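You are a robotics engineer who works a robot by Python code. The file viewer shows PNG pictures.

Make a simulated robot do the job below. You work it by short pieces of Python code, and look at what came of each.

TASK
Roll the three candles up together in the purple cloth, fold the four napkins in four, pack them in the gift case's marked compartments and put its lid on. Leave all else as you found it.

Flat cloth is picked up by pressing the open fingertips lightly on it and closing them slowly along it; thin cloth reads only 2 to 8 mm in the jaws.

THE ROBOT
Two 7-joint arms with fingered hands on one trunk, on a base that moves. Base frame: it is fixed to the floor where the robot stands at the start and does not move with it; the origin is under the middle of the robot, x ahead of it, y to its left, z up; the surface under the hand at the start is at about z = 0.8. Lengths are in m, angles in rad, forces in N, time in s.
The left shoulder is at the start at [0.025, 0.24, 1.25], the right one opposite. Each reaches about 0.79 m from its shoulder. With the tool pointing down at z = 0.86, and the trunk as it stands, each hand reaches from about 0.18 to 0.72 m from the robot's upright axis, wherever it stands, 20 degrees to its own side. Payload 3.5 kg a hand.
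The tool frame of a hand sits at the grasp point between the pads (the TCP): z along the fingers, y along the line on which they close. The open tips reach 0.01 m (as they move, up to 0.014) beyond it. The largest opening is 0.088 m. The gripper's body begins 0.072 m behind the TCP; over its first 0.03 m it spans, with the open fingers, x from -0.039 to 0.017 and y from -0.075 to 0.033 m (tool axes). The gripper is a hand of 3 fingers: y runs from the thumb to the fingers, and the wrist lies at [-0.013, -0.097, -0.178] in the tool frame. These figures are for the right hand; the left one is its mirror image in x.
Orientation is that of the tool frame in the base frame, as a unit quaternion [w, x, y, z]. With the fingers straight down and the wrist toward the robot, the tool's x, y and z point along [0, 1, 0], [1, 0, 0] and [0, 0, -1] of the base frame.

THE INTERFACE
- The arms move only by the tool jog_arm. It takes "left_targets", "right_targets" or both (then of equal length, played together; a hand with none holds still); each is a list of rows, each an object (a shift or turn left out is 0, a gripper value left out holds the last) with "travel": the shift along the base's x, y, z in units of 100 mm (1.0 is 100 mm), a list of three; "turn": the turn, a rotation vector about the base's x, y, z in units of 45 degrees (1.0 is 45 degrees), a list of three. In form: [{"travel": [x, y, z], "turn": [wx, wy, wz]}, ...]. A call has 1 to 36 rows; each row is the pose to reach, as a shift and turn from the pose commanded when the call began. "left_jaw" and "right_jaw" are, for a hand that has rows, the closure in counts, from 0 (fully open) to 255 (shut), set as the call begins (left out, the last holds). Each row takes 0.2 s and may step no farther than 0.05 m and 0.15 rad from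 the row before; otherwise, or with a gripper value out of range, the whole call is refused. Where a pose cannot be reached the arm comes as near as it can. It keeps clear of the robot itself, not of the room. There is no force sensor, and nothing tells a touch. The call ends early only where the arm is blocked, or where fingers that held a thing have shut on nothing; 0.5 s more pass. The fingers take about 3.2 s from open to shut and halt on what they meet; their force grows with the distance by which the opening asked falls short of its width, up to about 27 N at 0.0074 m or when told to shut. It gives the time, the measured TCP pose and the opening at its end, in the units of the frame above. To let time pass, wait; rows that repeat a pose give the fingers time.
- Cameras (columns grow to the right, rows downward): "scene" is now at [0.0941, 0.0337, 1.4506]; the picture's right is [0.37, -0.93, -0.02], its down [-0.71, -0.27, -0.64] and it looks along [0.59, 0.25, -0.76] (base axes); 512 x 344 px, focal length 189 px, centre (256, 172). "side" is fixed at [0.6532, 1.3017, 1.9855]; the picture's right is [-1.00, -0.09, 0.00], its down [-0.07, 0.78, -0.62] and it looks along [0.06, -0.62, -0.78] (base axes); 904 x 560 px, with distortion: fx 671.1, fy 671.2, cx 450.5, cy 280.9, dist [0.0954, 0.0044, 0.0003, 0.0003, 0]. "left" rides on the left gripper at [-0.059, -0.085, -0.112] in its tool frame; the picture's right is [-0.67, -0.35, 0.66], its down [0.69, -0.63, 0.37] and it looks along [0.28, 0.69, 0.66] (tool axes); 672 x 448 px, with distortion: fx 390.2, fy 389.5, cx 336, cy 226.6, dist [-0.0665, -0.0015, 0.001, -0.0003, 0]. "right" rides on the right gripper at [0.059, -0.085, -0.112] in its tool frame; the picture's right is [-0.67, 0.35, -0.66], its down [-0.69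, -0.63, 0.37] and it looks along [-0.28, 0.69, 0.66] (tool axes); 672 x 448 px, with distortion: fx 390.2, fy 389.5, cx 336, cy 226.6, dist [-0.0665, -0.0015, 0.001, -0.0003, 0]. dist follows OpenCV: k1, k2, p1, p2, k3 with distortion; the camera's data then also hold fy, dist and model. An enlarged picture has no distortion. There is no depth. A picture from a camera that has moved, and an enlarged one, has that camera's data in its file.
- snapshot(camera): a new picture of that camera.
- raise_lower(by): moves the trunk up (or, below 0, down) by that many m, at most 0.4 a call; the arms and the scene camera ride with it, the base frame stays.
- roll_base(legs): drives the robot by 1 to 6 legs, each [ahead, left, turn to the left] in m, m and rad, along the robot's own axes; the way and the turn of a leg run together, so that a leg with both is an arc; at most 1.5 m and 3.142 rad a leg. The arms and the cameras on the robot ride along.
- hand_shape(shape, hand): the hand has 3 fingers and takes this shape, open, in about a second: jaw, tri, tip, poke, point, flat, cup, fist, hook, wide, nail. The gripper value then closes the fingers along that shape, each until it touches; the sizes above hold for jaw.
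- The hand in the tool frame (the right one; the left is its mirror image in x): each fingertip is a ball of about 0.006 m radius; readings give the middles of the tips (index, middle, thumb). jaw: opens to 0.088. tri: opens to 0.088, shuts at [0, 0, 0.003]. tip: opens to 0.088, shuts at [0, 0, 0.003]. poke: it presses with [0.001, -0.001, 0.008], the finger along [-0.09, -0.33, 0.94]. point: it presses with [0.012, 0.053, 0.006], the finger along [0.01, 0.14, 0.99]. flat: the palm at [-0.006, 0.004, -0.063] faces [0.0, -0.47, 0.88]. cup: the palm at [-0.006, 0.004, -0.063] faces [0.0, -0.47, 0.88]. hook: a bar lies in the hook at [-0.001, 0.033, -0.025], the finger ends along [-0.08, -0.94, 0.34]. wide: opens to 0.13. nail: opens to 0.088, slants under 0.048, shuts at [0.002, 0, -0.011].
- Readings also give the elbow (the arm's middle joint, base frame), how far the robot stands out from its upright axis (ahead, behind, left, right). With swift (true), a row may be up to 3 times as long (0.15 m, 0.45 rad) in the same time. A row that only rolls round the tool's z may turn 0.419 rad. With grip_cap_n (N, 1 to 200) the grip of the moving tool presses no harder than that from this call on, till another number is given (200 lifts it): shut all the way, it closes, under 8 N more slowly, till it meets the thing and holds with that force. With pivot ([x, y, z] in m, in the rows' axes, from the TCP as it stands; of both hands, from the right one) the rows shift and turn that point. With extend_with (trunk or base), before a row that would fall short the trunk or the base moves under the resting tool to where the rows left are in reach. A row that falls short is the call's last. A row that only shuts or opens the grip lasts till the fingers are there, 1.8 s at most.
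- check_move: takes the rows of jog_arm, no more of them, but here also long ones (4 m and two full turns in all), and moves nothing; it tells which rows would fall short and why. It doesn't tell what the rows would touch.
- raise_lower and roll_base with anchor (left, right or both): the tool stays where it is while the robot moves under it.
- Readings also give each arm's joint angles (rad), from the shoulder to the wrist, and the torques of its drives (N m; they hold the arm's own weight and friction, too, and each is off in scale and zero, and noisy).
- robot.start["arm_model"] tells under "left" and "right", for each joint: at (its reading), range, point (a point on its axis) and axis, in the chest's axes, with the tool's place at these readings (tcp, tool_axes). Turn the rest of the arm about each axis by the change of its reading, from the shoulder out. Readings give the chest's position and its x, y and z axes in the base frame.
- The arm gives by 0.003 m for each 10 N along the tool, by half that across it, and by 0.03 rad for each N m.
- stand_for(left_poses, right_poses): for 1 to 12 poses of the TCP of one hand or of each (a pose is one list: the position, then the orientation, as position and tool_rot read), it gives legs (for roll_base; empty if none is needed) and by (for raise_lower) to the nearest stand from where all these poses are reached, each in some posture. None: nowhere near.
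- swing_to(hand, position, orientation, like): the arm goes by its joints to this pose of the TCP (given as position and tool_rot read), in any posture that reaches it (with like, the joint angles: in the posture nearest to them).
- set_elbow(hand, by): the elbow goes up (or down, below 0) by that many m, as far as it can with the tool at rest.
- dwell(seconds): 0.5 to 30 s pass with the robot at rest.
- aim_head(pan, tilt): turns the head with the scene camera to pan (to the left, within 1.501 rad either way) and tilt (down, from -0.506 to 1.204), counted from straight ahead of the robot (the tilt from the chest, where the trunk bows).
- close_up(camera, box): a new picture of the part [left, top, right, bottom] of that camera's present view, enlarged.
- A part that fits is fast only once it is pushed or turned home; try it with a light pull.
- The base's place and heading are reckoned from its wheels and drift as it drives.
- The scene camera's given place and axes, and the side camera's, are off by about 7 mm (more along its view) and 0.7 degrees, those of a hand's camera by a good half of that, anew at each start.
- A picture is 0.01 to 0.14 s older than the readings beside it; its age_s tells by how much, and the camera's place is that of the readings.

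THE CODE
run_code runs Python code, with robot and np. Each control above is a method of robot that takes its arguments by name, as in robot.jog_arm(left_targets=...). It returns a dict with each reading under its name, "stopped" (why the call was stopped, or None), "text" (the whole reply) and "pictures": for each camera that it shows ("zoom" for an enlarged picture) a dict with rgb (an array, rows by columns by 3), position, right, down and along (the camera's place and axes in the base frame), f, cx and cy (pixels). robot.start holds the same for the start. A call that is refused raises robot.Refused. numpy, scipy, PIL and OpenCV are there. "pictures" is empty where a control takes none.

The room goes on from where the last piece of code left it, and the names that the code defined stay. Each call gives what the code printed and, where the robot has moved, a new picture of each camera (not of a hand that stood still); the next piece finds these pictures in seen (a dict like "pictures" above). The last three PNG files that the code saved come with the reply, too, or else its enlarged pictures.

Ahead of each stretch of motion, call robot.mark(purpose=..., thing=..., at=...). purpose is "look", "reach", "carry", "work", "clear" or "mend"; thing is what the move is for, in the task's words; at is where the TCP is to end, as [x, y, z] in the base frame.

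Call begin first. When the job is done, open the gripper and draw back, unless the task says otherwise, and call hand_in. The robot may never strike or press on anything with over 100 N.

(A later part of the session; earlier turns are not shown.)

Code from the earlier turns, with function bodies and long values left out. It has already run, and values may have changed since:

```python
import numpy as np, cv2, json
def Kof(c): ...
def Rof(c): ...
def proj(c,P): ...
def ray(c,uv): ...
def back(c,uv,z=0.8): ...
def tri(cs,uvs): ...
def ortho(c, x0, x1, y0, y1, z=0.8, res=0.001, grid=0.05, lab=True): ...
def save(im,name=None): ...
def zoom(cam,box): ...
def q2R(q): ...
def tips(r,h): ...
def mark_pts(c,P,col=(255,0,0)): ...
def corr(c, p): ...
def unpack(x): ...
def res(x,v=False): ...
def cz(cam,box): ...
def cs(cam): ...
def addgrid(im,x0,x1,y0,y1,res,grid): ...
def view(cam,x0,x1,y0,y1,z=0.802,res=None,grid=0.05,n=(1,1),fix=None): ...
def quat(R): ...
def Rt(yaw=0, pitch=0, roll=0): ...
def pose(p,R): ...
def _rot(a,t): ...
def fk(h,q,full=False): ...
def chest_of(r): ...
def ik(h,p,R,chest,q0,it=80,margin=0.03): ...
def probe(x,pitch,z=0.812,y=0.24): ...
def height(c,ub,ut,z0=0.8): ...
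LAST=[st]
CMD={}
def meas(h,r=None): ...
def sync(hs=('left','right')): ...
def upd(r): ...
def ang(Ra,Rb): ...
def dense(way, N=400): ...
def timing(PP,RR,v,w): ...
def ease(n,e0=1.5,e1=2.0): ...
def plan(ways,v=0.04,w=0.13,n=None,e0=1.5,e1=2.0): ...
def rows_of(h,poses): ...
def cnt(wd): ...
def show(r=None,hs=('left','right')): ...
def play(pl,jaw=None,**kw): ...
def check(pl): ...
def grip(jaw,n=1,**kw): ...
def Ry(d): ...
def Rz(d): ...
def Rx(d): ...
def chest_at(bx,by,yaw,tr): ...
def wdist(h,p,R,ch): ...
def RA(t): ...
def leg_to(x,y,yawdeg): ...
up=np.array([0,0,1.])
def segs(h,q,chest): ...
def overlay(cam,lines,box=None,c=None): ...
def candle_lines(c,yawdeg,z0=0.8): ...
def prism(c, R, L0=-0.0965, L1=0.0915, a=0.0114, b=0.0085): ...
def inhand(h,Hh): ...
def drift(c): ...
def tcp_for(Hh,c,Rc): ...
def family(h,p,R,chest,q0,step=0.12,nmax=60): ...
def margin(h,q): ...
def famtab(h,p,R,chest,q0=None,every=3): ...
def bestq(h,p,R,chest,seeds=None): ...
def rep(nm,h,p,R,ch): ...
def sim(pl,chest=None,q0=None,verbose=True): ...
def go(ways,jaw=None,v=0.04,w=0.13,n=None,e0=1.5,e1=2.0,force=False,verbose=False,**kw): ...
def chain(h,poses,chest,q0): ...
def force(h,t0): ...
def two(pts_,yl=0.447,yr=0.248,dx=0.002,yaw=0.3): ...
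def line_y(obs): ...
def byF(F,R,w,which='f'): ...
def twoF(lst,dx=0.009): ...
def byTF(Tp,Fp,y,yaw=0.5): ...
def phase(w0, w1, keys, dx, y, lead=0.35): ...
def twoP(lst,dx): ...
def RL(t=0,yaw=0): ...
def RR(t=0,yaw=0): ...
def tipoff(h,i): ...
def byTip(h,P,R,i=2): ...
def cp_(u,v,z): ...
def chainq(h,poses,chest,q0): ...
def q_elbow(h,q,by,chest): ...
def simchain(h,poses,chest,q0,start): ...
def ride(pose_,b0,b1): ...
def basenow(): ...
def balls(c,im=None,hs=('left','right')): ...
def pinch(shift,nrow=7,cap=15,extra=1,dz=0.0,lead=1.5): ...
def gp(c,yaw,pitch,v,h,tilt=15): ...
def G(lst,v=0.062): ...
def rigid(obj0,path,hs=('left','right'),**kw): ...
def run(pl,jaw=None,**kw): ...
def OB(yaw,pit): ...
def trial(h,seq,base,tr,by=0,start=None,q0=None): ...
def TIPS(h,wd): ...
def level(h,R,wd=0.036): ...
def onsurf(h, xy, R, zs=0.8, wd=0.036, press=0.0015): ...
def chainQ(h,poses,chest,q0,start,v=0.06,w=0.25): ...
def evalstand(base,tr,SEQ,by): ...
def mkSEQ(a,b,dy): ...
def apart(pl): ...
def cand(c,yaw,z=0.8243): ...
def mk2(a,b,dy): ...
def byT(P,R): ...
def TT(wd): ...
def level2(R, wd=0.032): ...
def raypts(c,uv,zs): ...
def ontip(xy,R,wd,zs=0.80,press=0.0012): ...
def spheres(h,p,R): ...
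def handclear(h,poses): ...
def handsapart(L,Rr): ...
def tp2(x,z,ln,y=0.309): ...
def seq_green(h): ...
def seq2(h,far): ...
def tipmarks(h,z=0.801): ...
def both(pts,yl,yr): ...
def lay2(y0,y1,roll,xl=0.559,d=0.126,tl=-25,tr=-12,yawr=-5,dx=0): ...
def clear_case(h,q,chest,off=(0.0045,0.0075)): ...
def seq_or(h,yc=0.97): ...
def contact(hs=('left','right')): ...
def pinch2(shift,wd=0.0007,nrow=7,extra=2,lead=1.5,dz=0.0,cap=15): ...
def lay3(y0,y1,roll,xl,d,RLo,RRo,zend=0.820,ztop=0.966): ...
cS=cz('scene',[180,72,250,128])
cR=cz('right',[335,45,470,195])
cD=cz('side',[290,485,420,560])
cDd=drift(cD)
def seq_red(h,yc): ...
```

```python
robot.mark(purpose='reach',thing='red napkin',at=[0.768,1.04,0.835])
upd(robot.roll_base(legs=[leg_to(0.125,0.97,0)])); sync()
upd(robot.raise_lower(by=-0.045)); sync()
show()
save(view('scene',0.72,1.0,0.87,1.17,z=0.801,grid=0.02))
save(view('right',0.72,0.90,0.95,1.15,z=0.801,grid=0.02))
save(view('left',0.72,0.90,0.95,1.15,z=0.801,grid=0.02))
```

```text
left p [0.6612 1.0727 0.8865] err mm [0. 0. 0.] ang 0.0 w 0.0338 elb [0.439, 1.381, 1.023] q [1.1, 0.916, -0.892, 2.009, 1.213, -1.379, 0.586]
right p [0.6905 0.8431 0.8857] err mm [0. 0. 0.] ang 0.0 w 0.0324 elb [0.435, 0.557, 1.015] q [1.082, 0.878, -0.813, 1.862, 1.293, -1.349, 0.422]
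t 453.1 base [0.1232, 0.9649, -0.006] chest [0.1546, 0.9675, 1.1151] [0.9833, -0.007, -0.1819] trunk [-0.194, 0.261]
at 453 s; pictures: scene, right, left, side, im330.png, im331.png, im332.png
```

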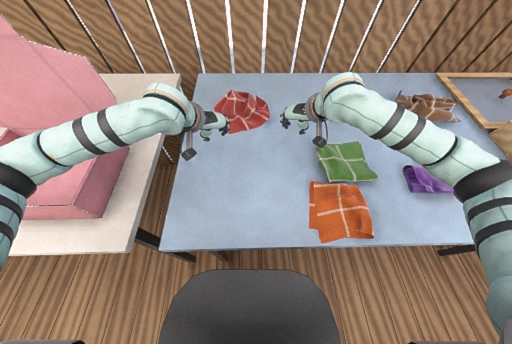

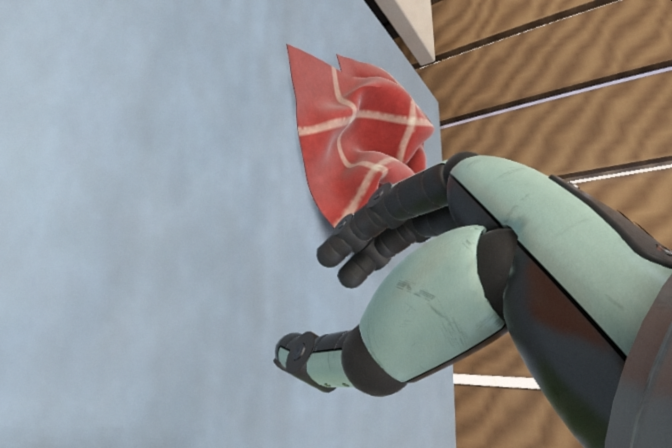

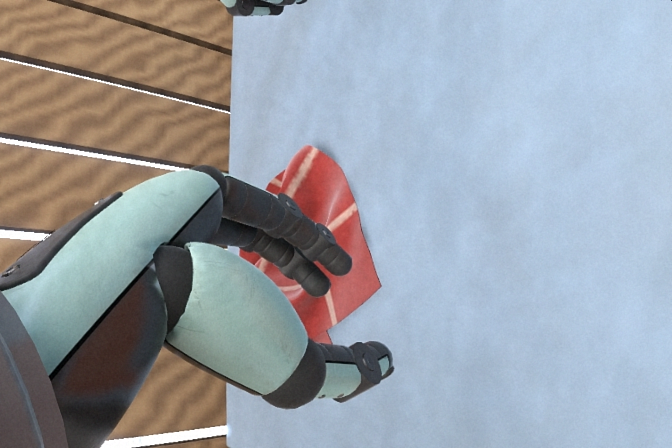

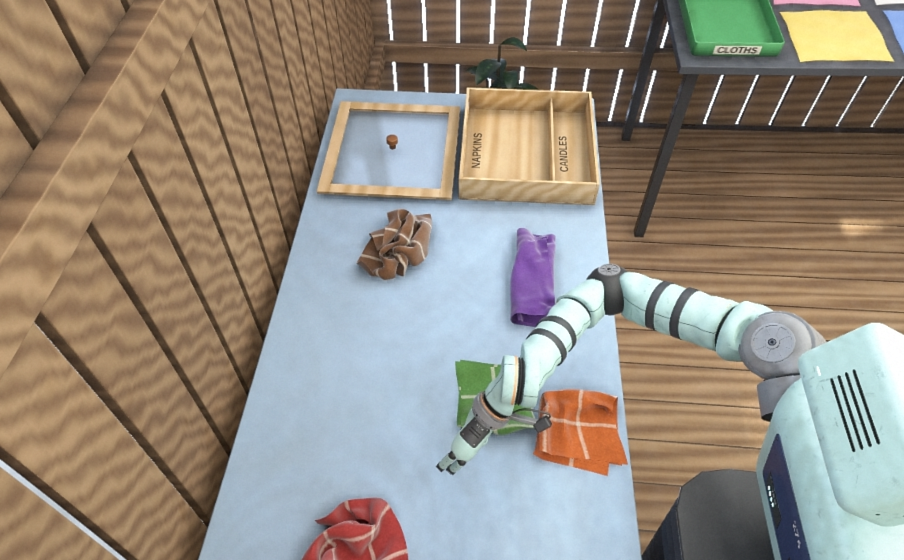

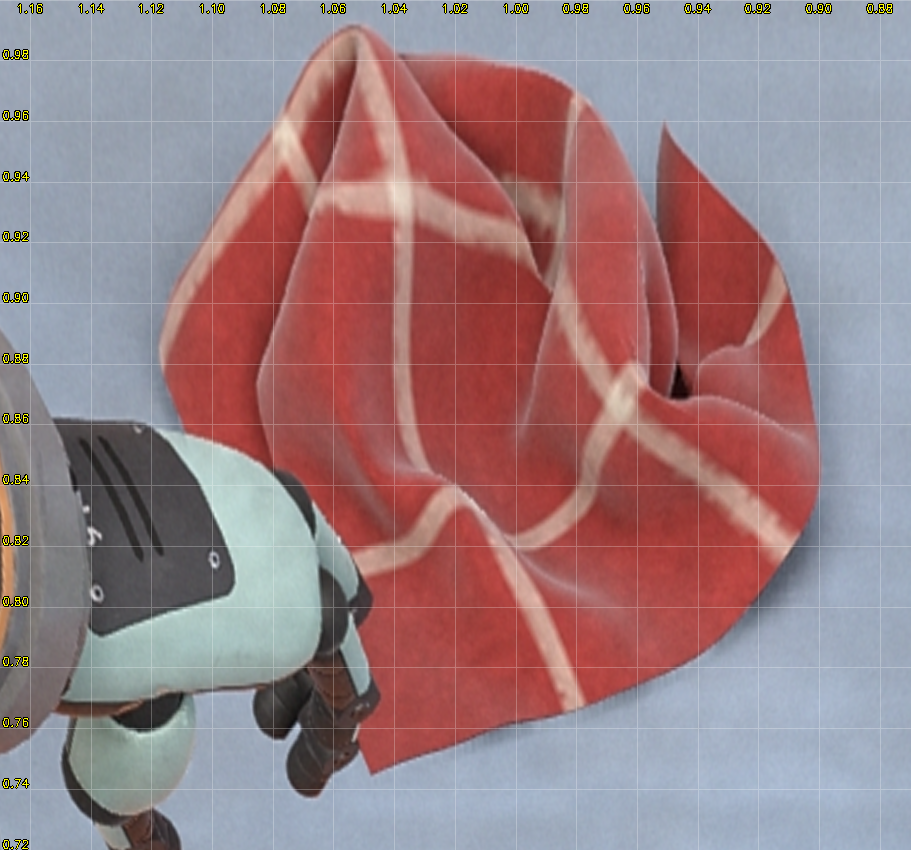

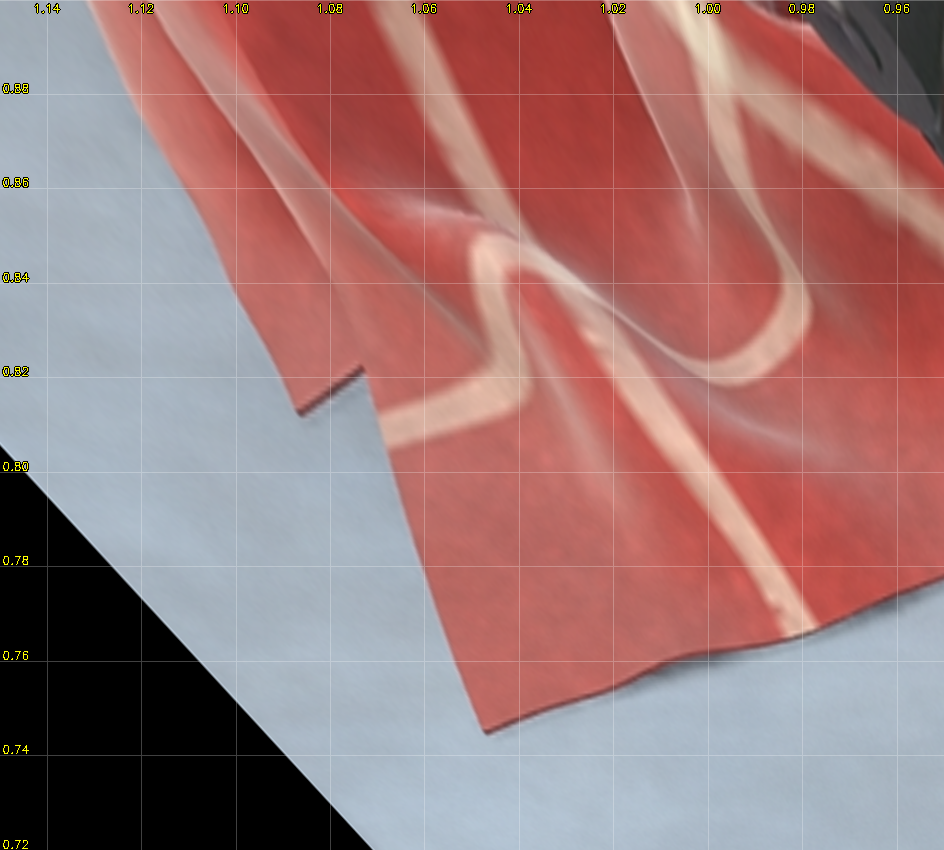

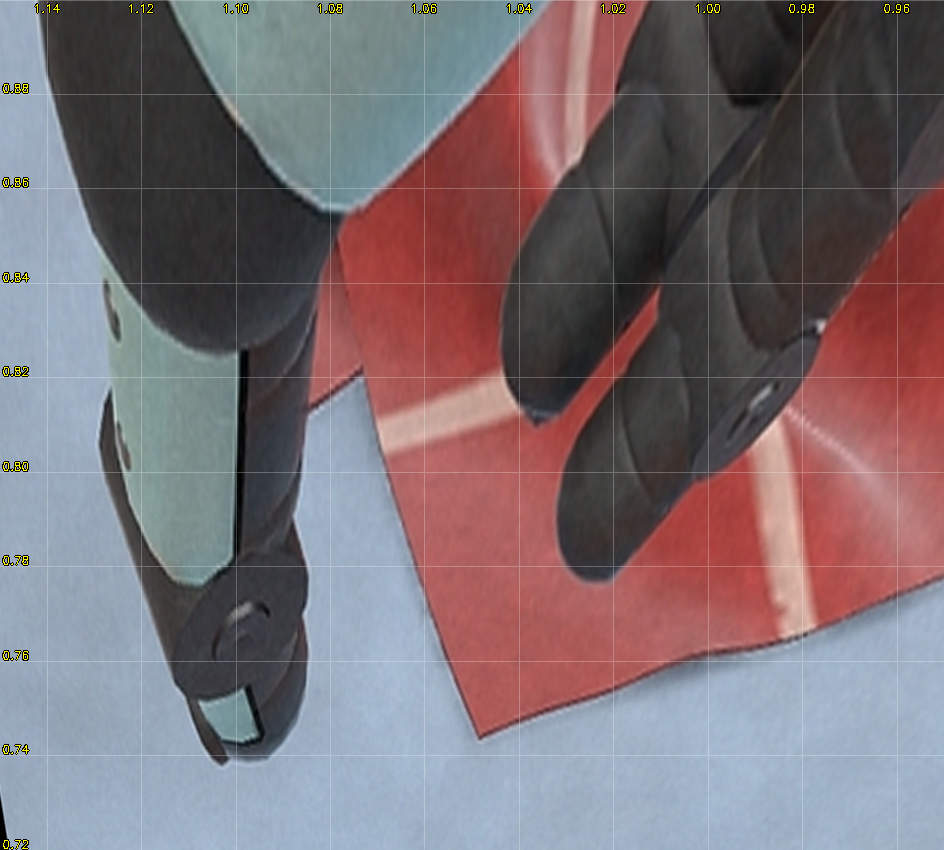

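```python
A_=np.array([0.7445,1.0475]); e1=np.array([0.945,0.327]); e2=np.array([0.29,-0.957])
wd=0.028
RA=level('right',Rt(19),wd); cA=A_+0.028*e1+0.0105*e2
PA=onsurf('right',cA,RA,wd=wd,press=0.0014)[0]
RB=level('left',RL(-10,30),wd)
W={'right':[(PA+[-0.03,-0.06,0.06],Rt(30,5)),(PA+up*0.035,RA),(PA+up*0.012,RA)],'left':[((0.70,1.14,0.91),RL(-18,30)),((0.775,1.16,0.91),RL(-15,25))]}
pl=plan(W,v=0.035); sim(pl); print(handsapart(pl['left'],pl['right']))
def pinkclear(h,poses):
    d=9
    for p,R in poses:
        C,r=spheres(h,np.array(p),R)
        for lo,hi in (([0.41,1.355,0.8],[0.70,1.75,0.905]),([0.64,1.345,0.8],[0.78,1.75,1.2])):
            d=min(d,(np.linalg.norm(np.maximum(0,np.maximum(np.array(lo)-C,C-np.array(hi))),axis=1)-r).min())
    return round(d,3)
print(pinkclear('left',pl['left']))
```

```text
right OK rows 10 worst 0.0001 q [ 1.39  0.09 -0.91  0.83  0.94 -1.23  1.  ] elbow [0.486 0.799 1.011] arm to case/table [0.333 0.194] limit 2 0.49 step 0.24
left BAD rows 10 worst 0.0 q [ 1.2   0.92 -0.78  1.37  1.77 -1.23 -0.31] elbow [0.455 1.373 1.051] arm to case/table [0.062 0.226] limit 4 0.51 step 0.13
arms apart 0.105
[0.134 0.127 0.12  0.114 0.104 0.088 0.065 0.043 0.047 0.051]
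0.066
at 453 s; pictures: none, as the robot has not moved
```

```python
W={'right':[(PA+[-0.03,-0.07,0.06],Rt(30,5)),(PA+up*0.035,RA),(PA+up*0.012,RA)],'left':[((0.71,1.115,0.91),RL(-18,32)),((0.795,1.135,0.905),RL(-12,30))]}
pl=plan(W,v=0.035); sim(pl); print(handsapart(pl['left'],pl['right']),pinkclear('left',pl['left']))
if sim.ok and handsapart(pl['left'],pl['right']).min()>0.015:
    robot.mark(purpose='reach',thing='red napkin',at=list(map(float,PA)))
    run(pl,jaw={'right':wd,'left':wd})
    T=tips(LAST[0],'right'); print(T.round(4)); save(overlay('right',[np.r_[t[:2],0.801] for t in T]))
```

```text
right OK rows 9 worst 0.0002 q [ 1.39  0.09 -0.91  0.83  0.94 -1.22  1.  ] elbow [0.486 0.799 1.011] arm to case/table [0.333 0.192] limit 2 0.49 step 0.25
left OK rows 9 worst 0.0001 q [ 1.26  0.81 -0.8   1.24  1.72 -1.24 -0.21] elbow [0.474 1.342 1.049] arm to case/table [0.078 0.226] limit 4 0.52 step 0.14
arms apart 0.096
[0.132 0.119 0.107 0.091 0.074 0.05  0.025 0.03  0.036] 0.093
right OK rows 9 worst 0.0002 q [ 1.39  0.09 -0.91  0.83  0.94 -1.22  1.  ] elbow [0.486 0.799 1.011] arm to case/table [0.333 0.192] limit 2 0.49 step 0.25
left OK rows 9 worst 0.0001 q [ 1.26  0.81 -0.8   1.24  1.72 -1.24 -0.21] elbow [0.474 1.342 1.049] arm to case/table [0.078 0.226] limit 4 0.52 step 0.14
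arms apart 0.096
[[0.7912 1.0632 0.8168]
 [0.795  1.0493 0.8167]
 [0.754  1.0443 0.8177]]
at 456 s; pictures: scene, right, left, side, im333.png
```

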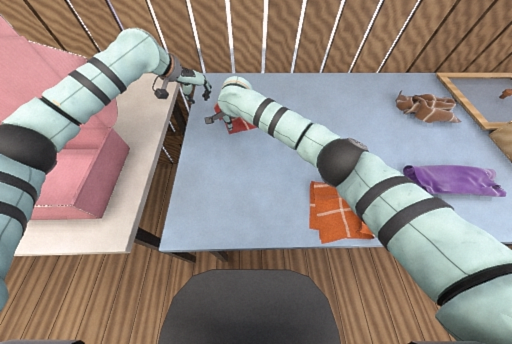

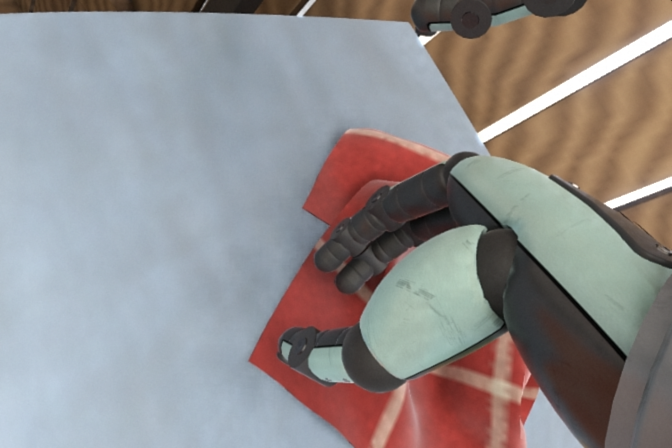

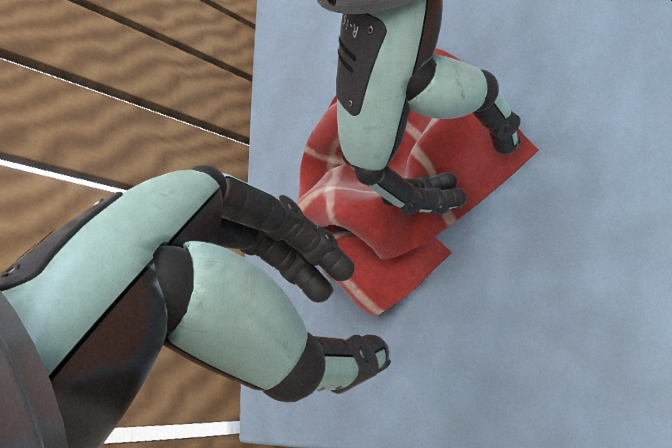

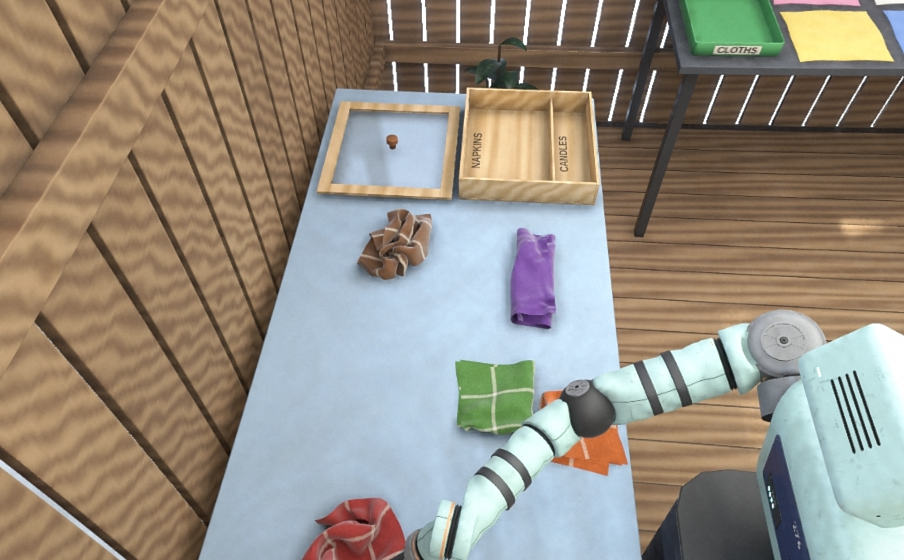

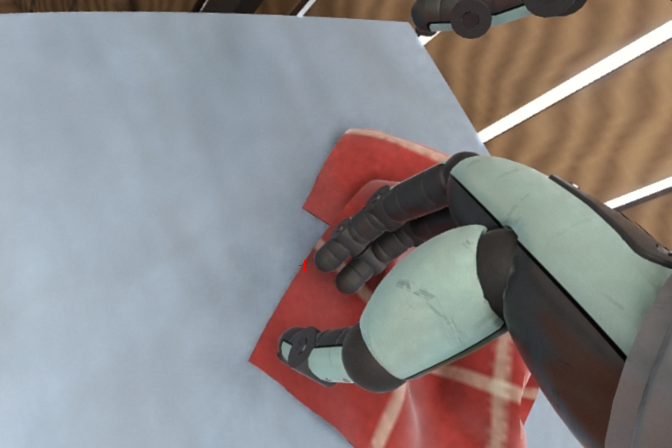

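```python
RA=Rz(19)@Ry(-1.0)@Rz(-19)@RA
PA=PA+np.r_[0.0065*e2,0]
t0={h:np.array(LAST[0][h+'_joint torques']) for h in ('left','right')}
go({'right':[(PA+up*0.006,RA),(PA,RA)]},v=0.01)
contact(['right'])
pinch2({'right':np.zeros(3)},nrow=6,extra=1,dz=0.001)
save(cz('right',[200,180,440,420])['rgb'])
```

```text
right [-3.1 -3.2  6.4] [[0.7925, 1.0568, 0.808], [0.7559, 1.038, 0.8073]] [0.0006 0.0004 0.0017] 0.0281
right 0.0 [[0.0068, 0.001, 0.0029], [-0.007, 0.0008, 0.0042], [0.0, -0.0084, 0.0032]]
at 460 s; pictures: scene, right, side, im334.png
```

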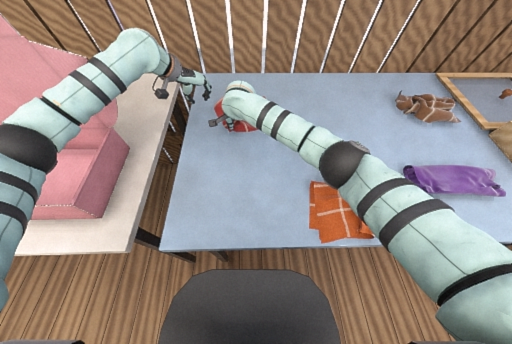

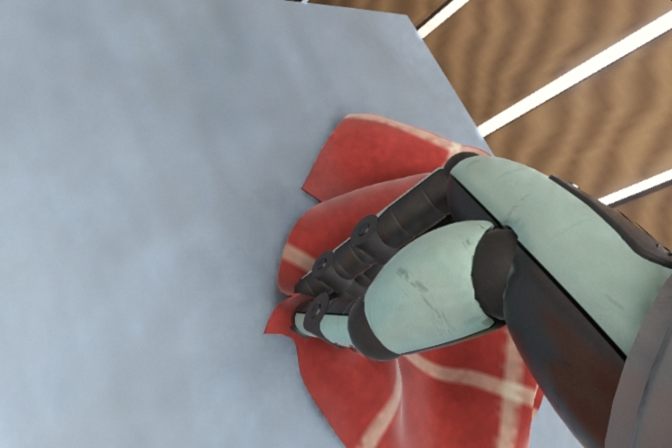

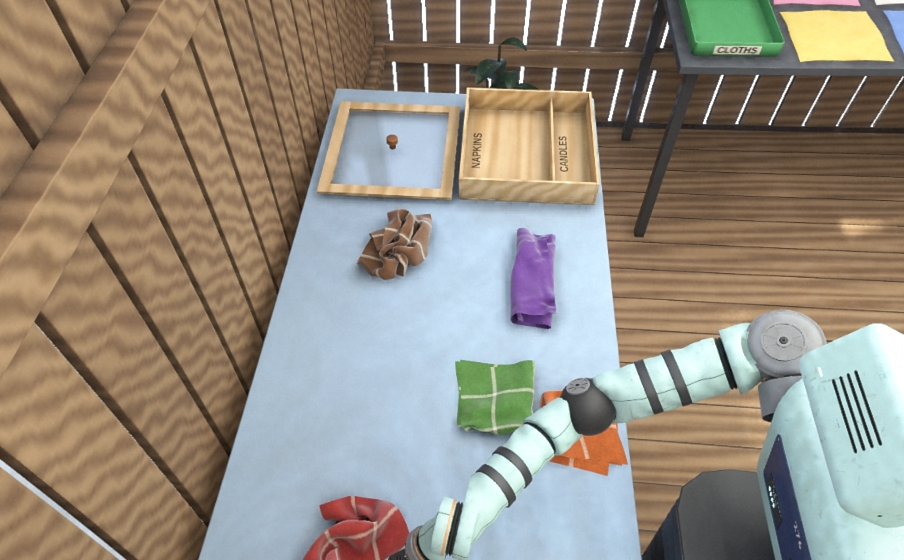

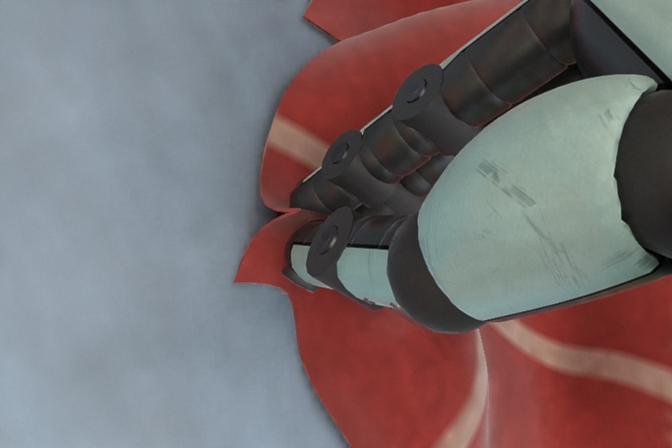

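```python
robot.mark(purpose='work',thing='red napkin',at=[0.75,0.965,0.865])
go({'right':[((0.772,1.035,0.835),Rt(27,0)),((0.752,0.965,0.865),RR(-10,-32))]},v=0.025)
save(view('scene',0.70,0.98,0.87,1.17,z=0.801,grid=0.02))
save(view('left',0.70,0.98,0.87,1.17,z=0.801,grid=0.02))
```

```text
at 463 s; pictures: scene, right, side, im335.png, im336.png
```

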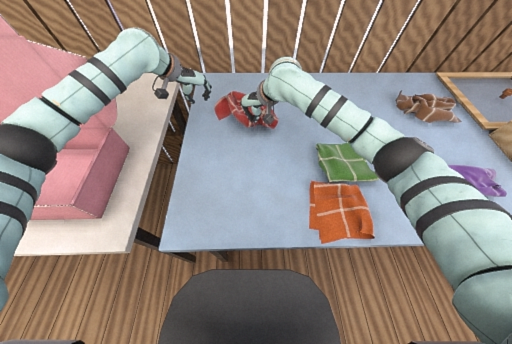

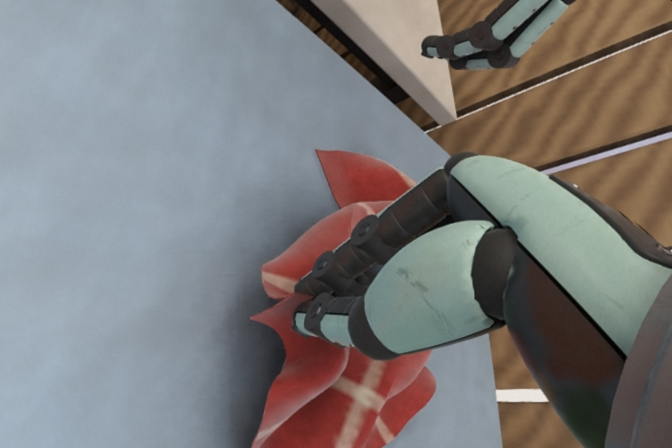

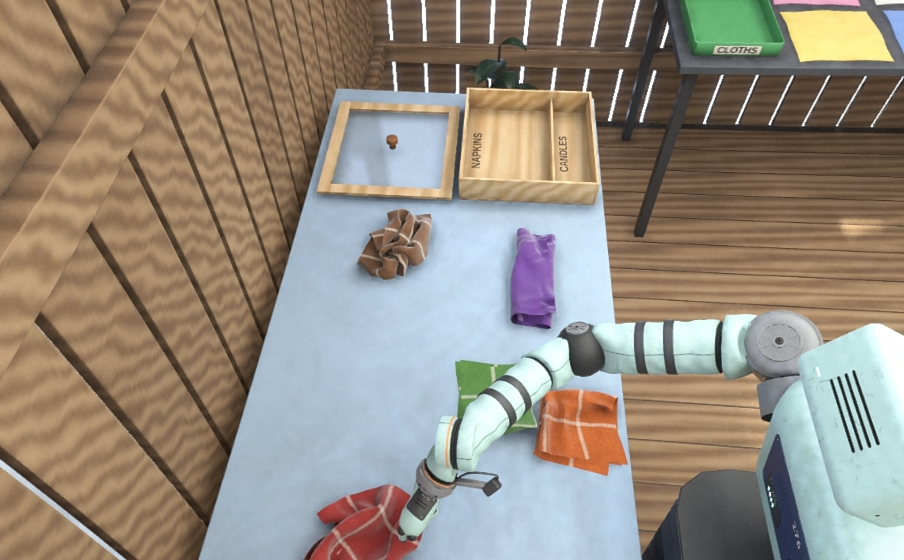

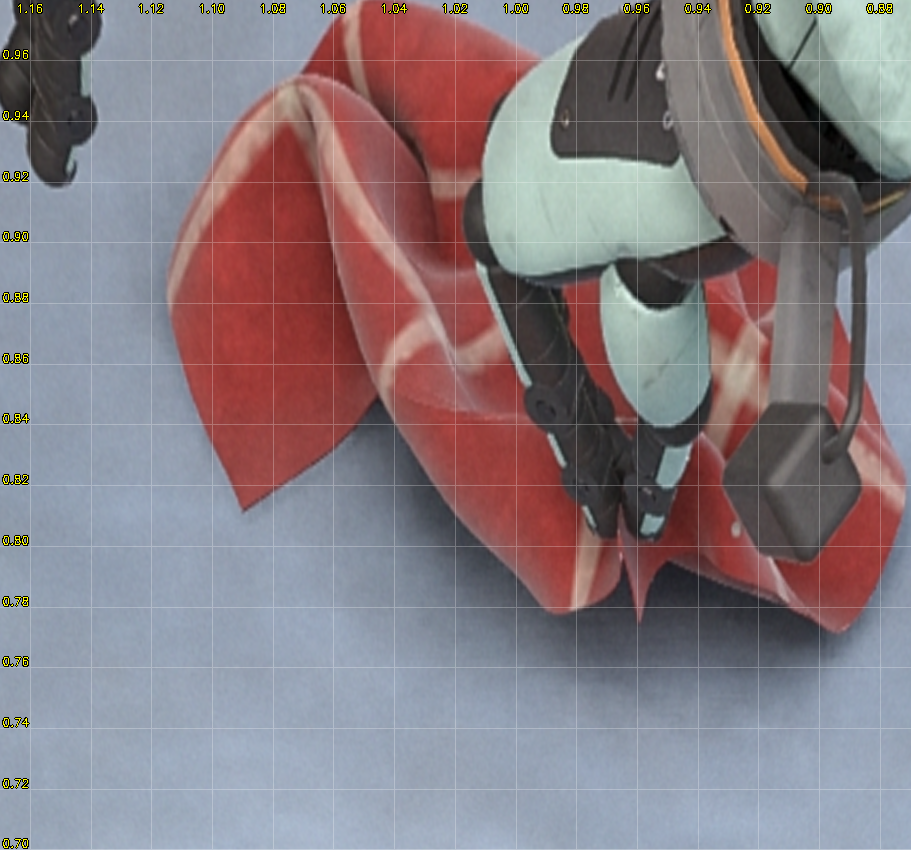

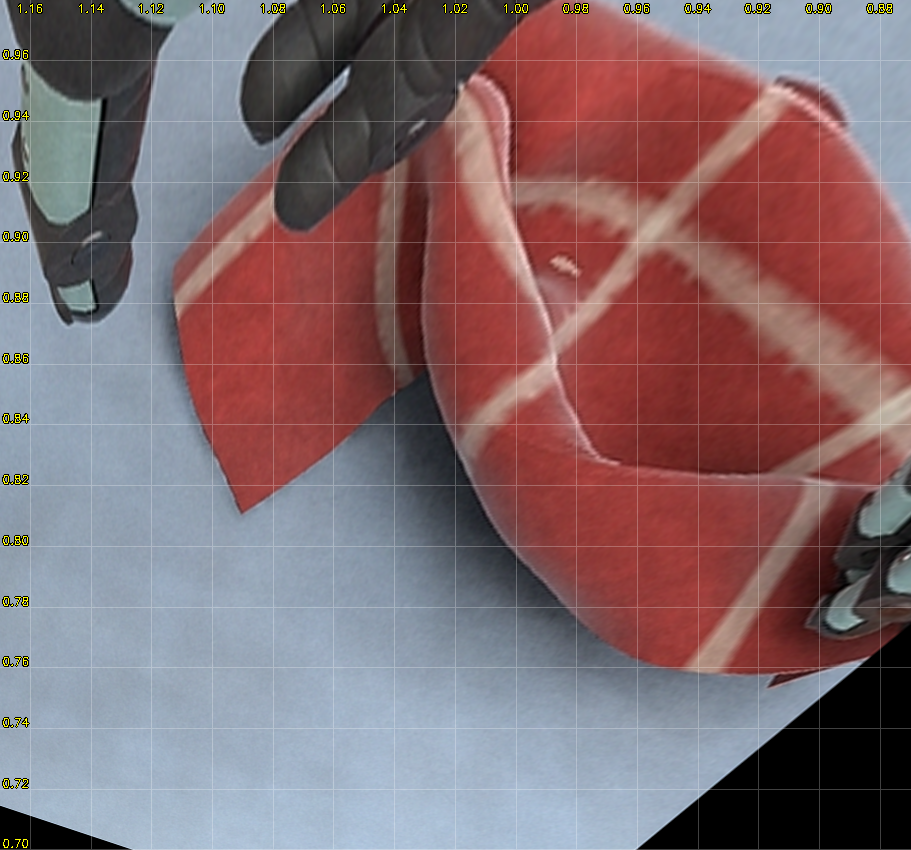

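```python
def jawpose(h,thumb_xy,R,wd,zs=0.80,press=0.002):
    R=level(h,R,wd); T=TIPS(h,wd)@R.T
    return np.array([thumb_xy[0],thumb_xy[1],zs+0.0073-press])-T[2],R
B_=np.array([0.811,1.090]); e1=np.array([0.58,-0.815]); n1=np.array([0.815,0.58])
PB,RB=jawpose('left',B_+0.010*e1+0.0125*n1,RL(-10,35.5),wd,press=0.002)
W={'left':[(PB+up*0.04+[-0.008,0.012,0],RB),(PB+up*0.012,RB)]}
pl=plan(W,v=0.03); sim(pl); print(handsapart(pl['left'],[CMD['right']]*len(pl['left'])))
robot.mark(purpose='reach',thing='red napkin',at=list(map(float,PB)))
run(pl)
T=tips(LAST[0],'left'); print(T.round(4)); save(overlay('left',[np.r_[t[:2],0.801] for t in T],box=[250,170,500,420]))
```

```text
left OK rows 6 worst 0.0001 q [ 1.31  0.48 -0.83  0.79  1.57 -1.03 -0.35] elbow [0.499 1.25  1.02 ] arm to case/table [0.081 0.196] limit 4 0.75 step 0.11
[0.088 0.076 0.07  0.065 0.058 0.057]
left OK rows 6 worst 0.0001 q [ 1.31  0.48 -0.83  0.79  1.57 -1.03 -0.35] elbow [0.499 1.25  1.02 ] arm to case/table [0.081 0.196] limit 4 0.75 step 0.11
[[0.8474 1.0537 0.8164]
 [0.8587 1.0612 0.8186]
 [0.8283 1.0891 0.8172]]
at 465 s; pictures: scene, left, side, im337.png
```

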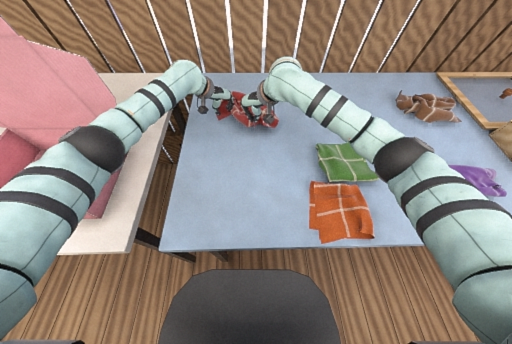

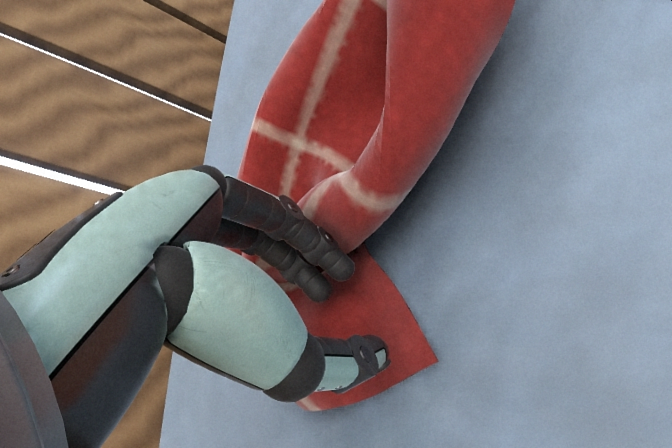

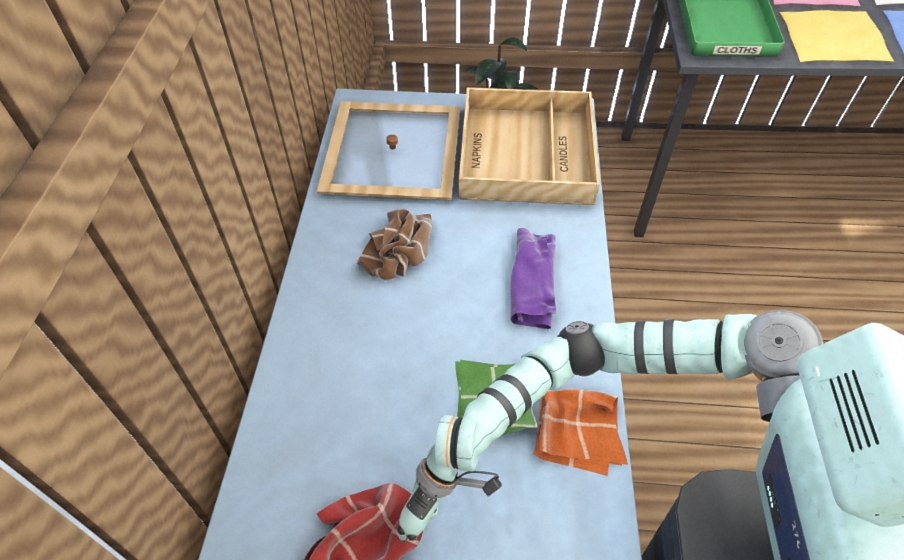

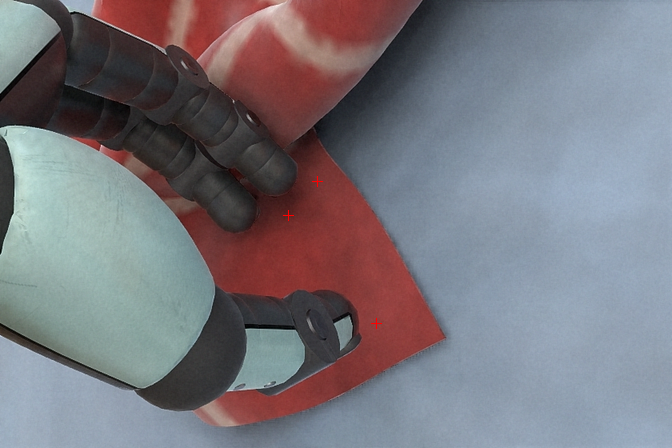

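```python
RB=Rz(35.5)@Rx(-0.8)@Rz(-35.5)@RB; PB=PB-np.r_[0.003*n1,0]
t0={h:np.array(LAST[0][h+'_joint torques']) for h in ('left','right')}
go({'left':[(PB+up*0.006,RB),(PB,RB)]},v=0.01)
contact(['left'])
pinch2({'left':np.zeros(3)},nrow=6,extra=1,dz=0.001)
save(cz('left',[250,170,500,420])['rgb'])
```

```text
left [-3.8  3.   7. ] [[0.8445, 1.0519, 0.8079], [0.8261, 1.0881, 0.808]] [ 0.0007 -0.0001  0.0018] 0.0284
left 0.0 [[-0.0046, 0.0002, 0.0034], [0.0078, 0.0002, 0.0039], [0.0022, 0.0, 0.0032]]
at 470 s; pictures: scene, left, side, im338.png
```

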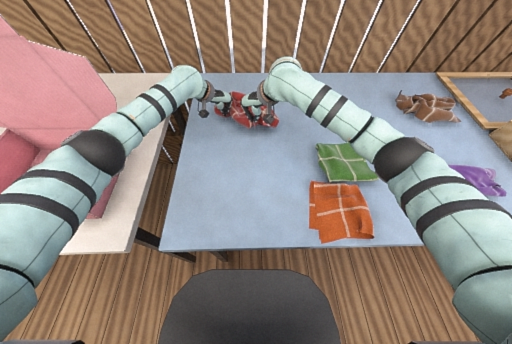

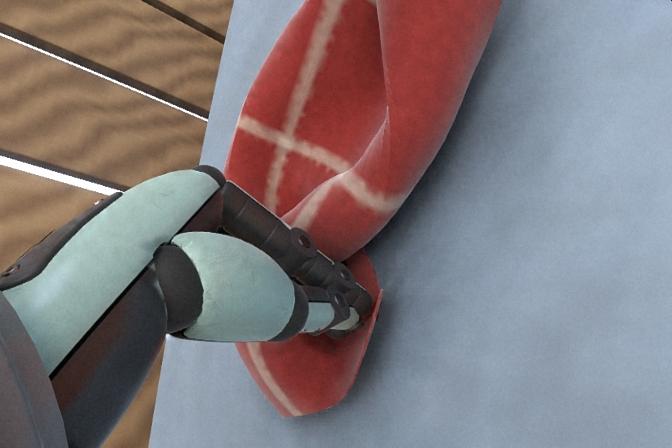

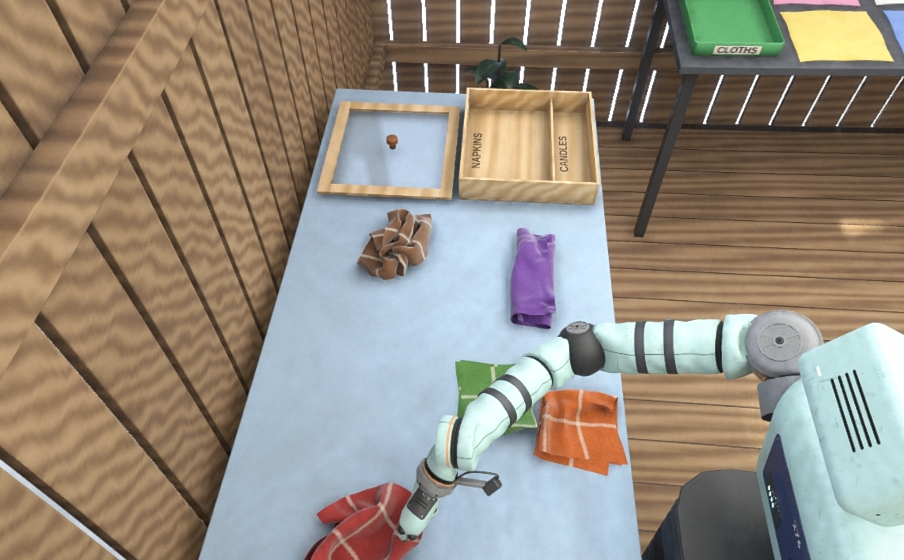

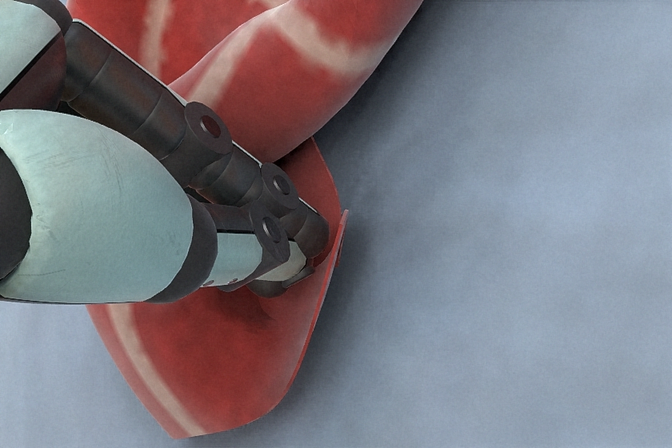

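```python
go({'left':[(CMD['left'][0]+up*0.02+[-0.004,0.006,0],CMD['left'][1])]},v=0.015)
print(LAST[0]['left_fingertips'],LAST[0]['right_fingertips'])
save(cz('left',[250,170,500,440])['rgb'])
save(view('scene',0.76,0.92,1.0,1.16,z=0.801,grid=0.02))
```

```text
[[-0.006, 0.002, 0.0045], [0.0087, 0.0021, 0.0041], [0.0026, -0.002, 0.003]] [[0.0068, 0.001, 0.0029], [-0.007, 0.0008, 0.0042], [0.0, -0.0084, 0.0032]]
at 472 s; pictures: scene, left, side, im339.png, im340.png
```

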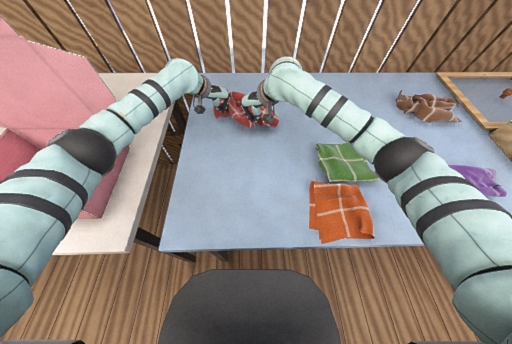

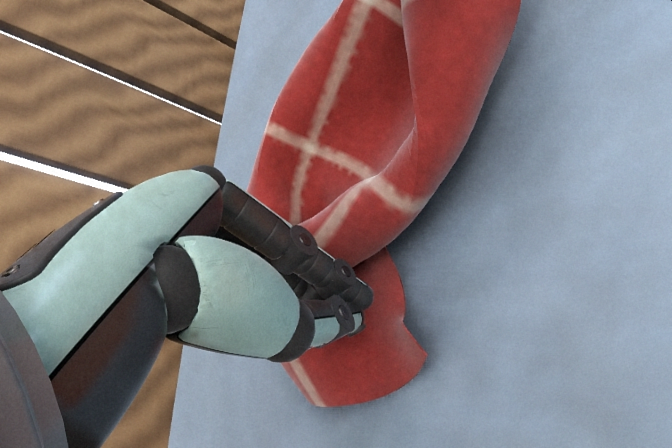

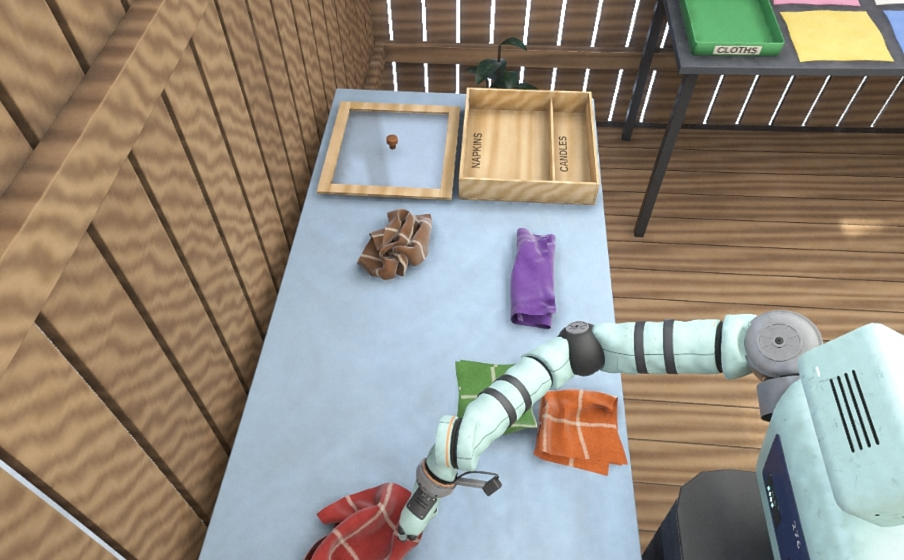

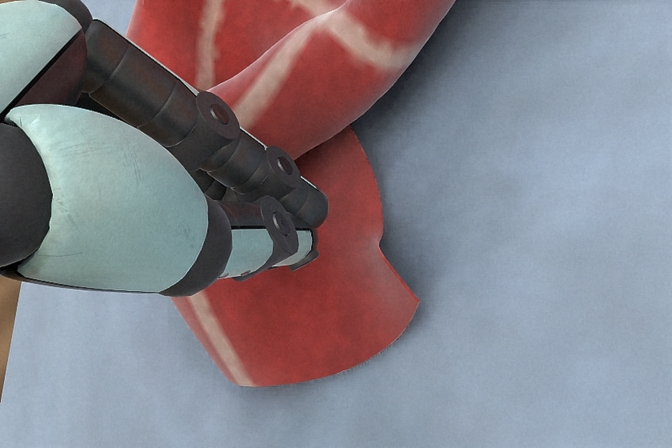

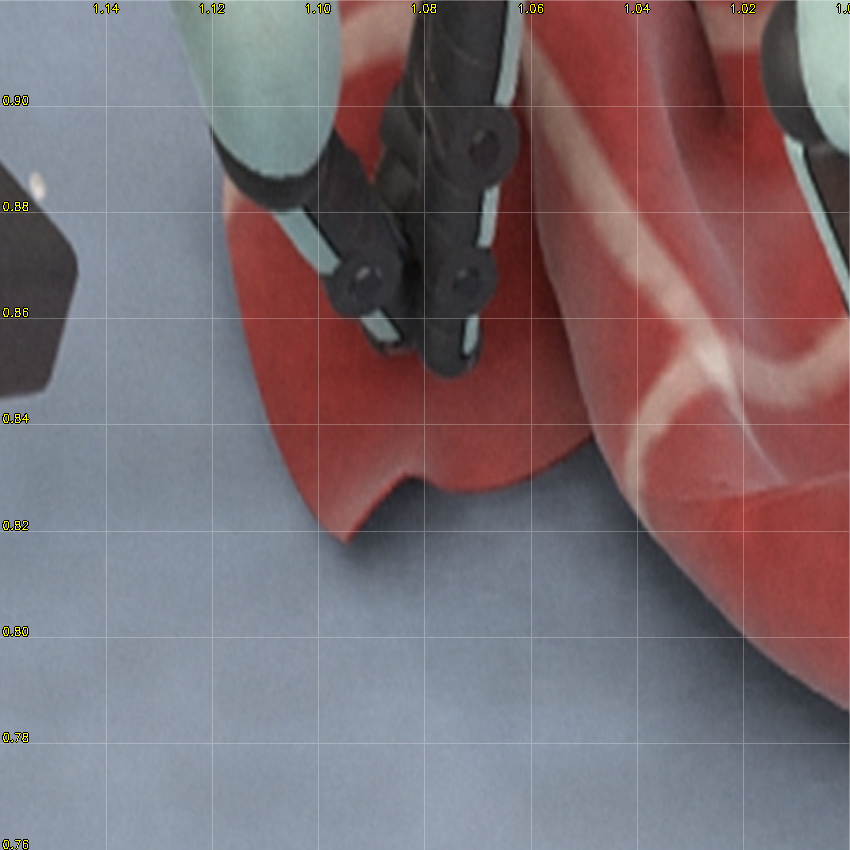

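```python
robot.mark(purpose='mend',thing='red napkin',at=[0.842,1.078,0.81])
wd=0.030
PB,RB=jawpose('left',(0.8345,1.097),RL(-6,35.5),wd,press=0.0010)
RB=Rz(35.5)@Rx(-0.8)@Rz(-35.5)@RB
go({'left':[(PB+up*0.014,RB)]},jaw={'left':wd},n=6)
T=tips(LAST[0],'left'); print(T.round(4)); save(overlay('left',[np.r_[t[:2],0.801] for t in T],box=[250,170,500,440]))
save(view('left',0.79,0.89,1.02,1.14,z=0.802,grid=0.01))
```

```text
[[0.8566 1.0597 0.8187]
 [0.8693 1.0682 0.821 ]
 [0.8356 1.0978 0.8199]]
at 474 s; pictures: scene, left, side, im341.png, im342.png
```

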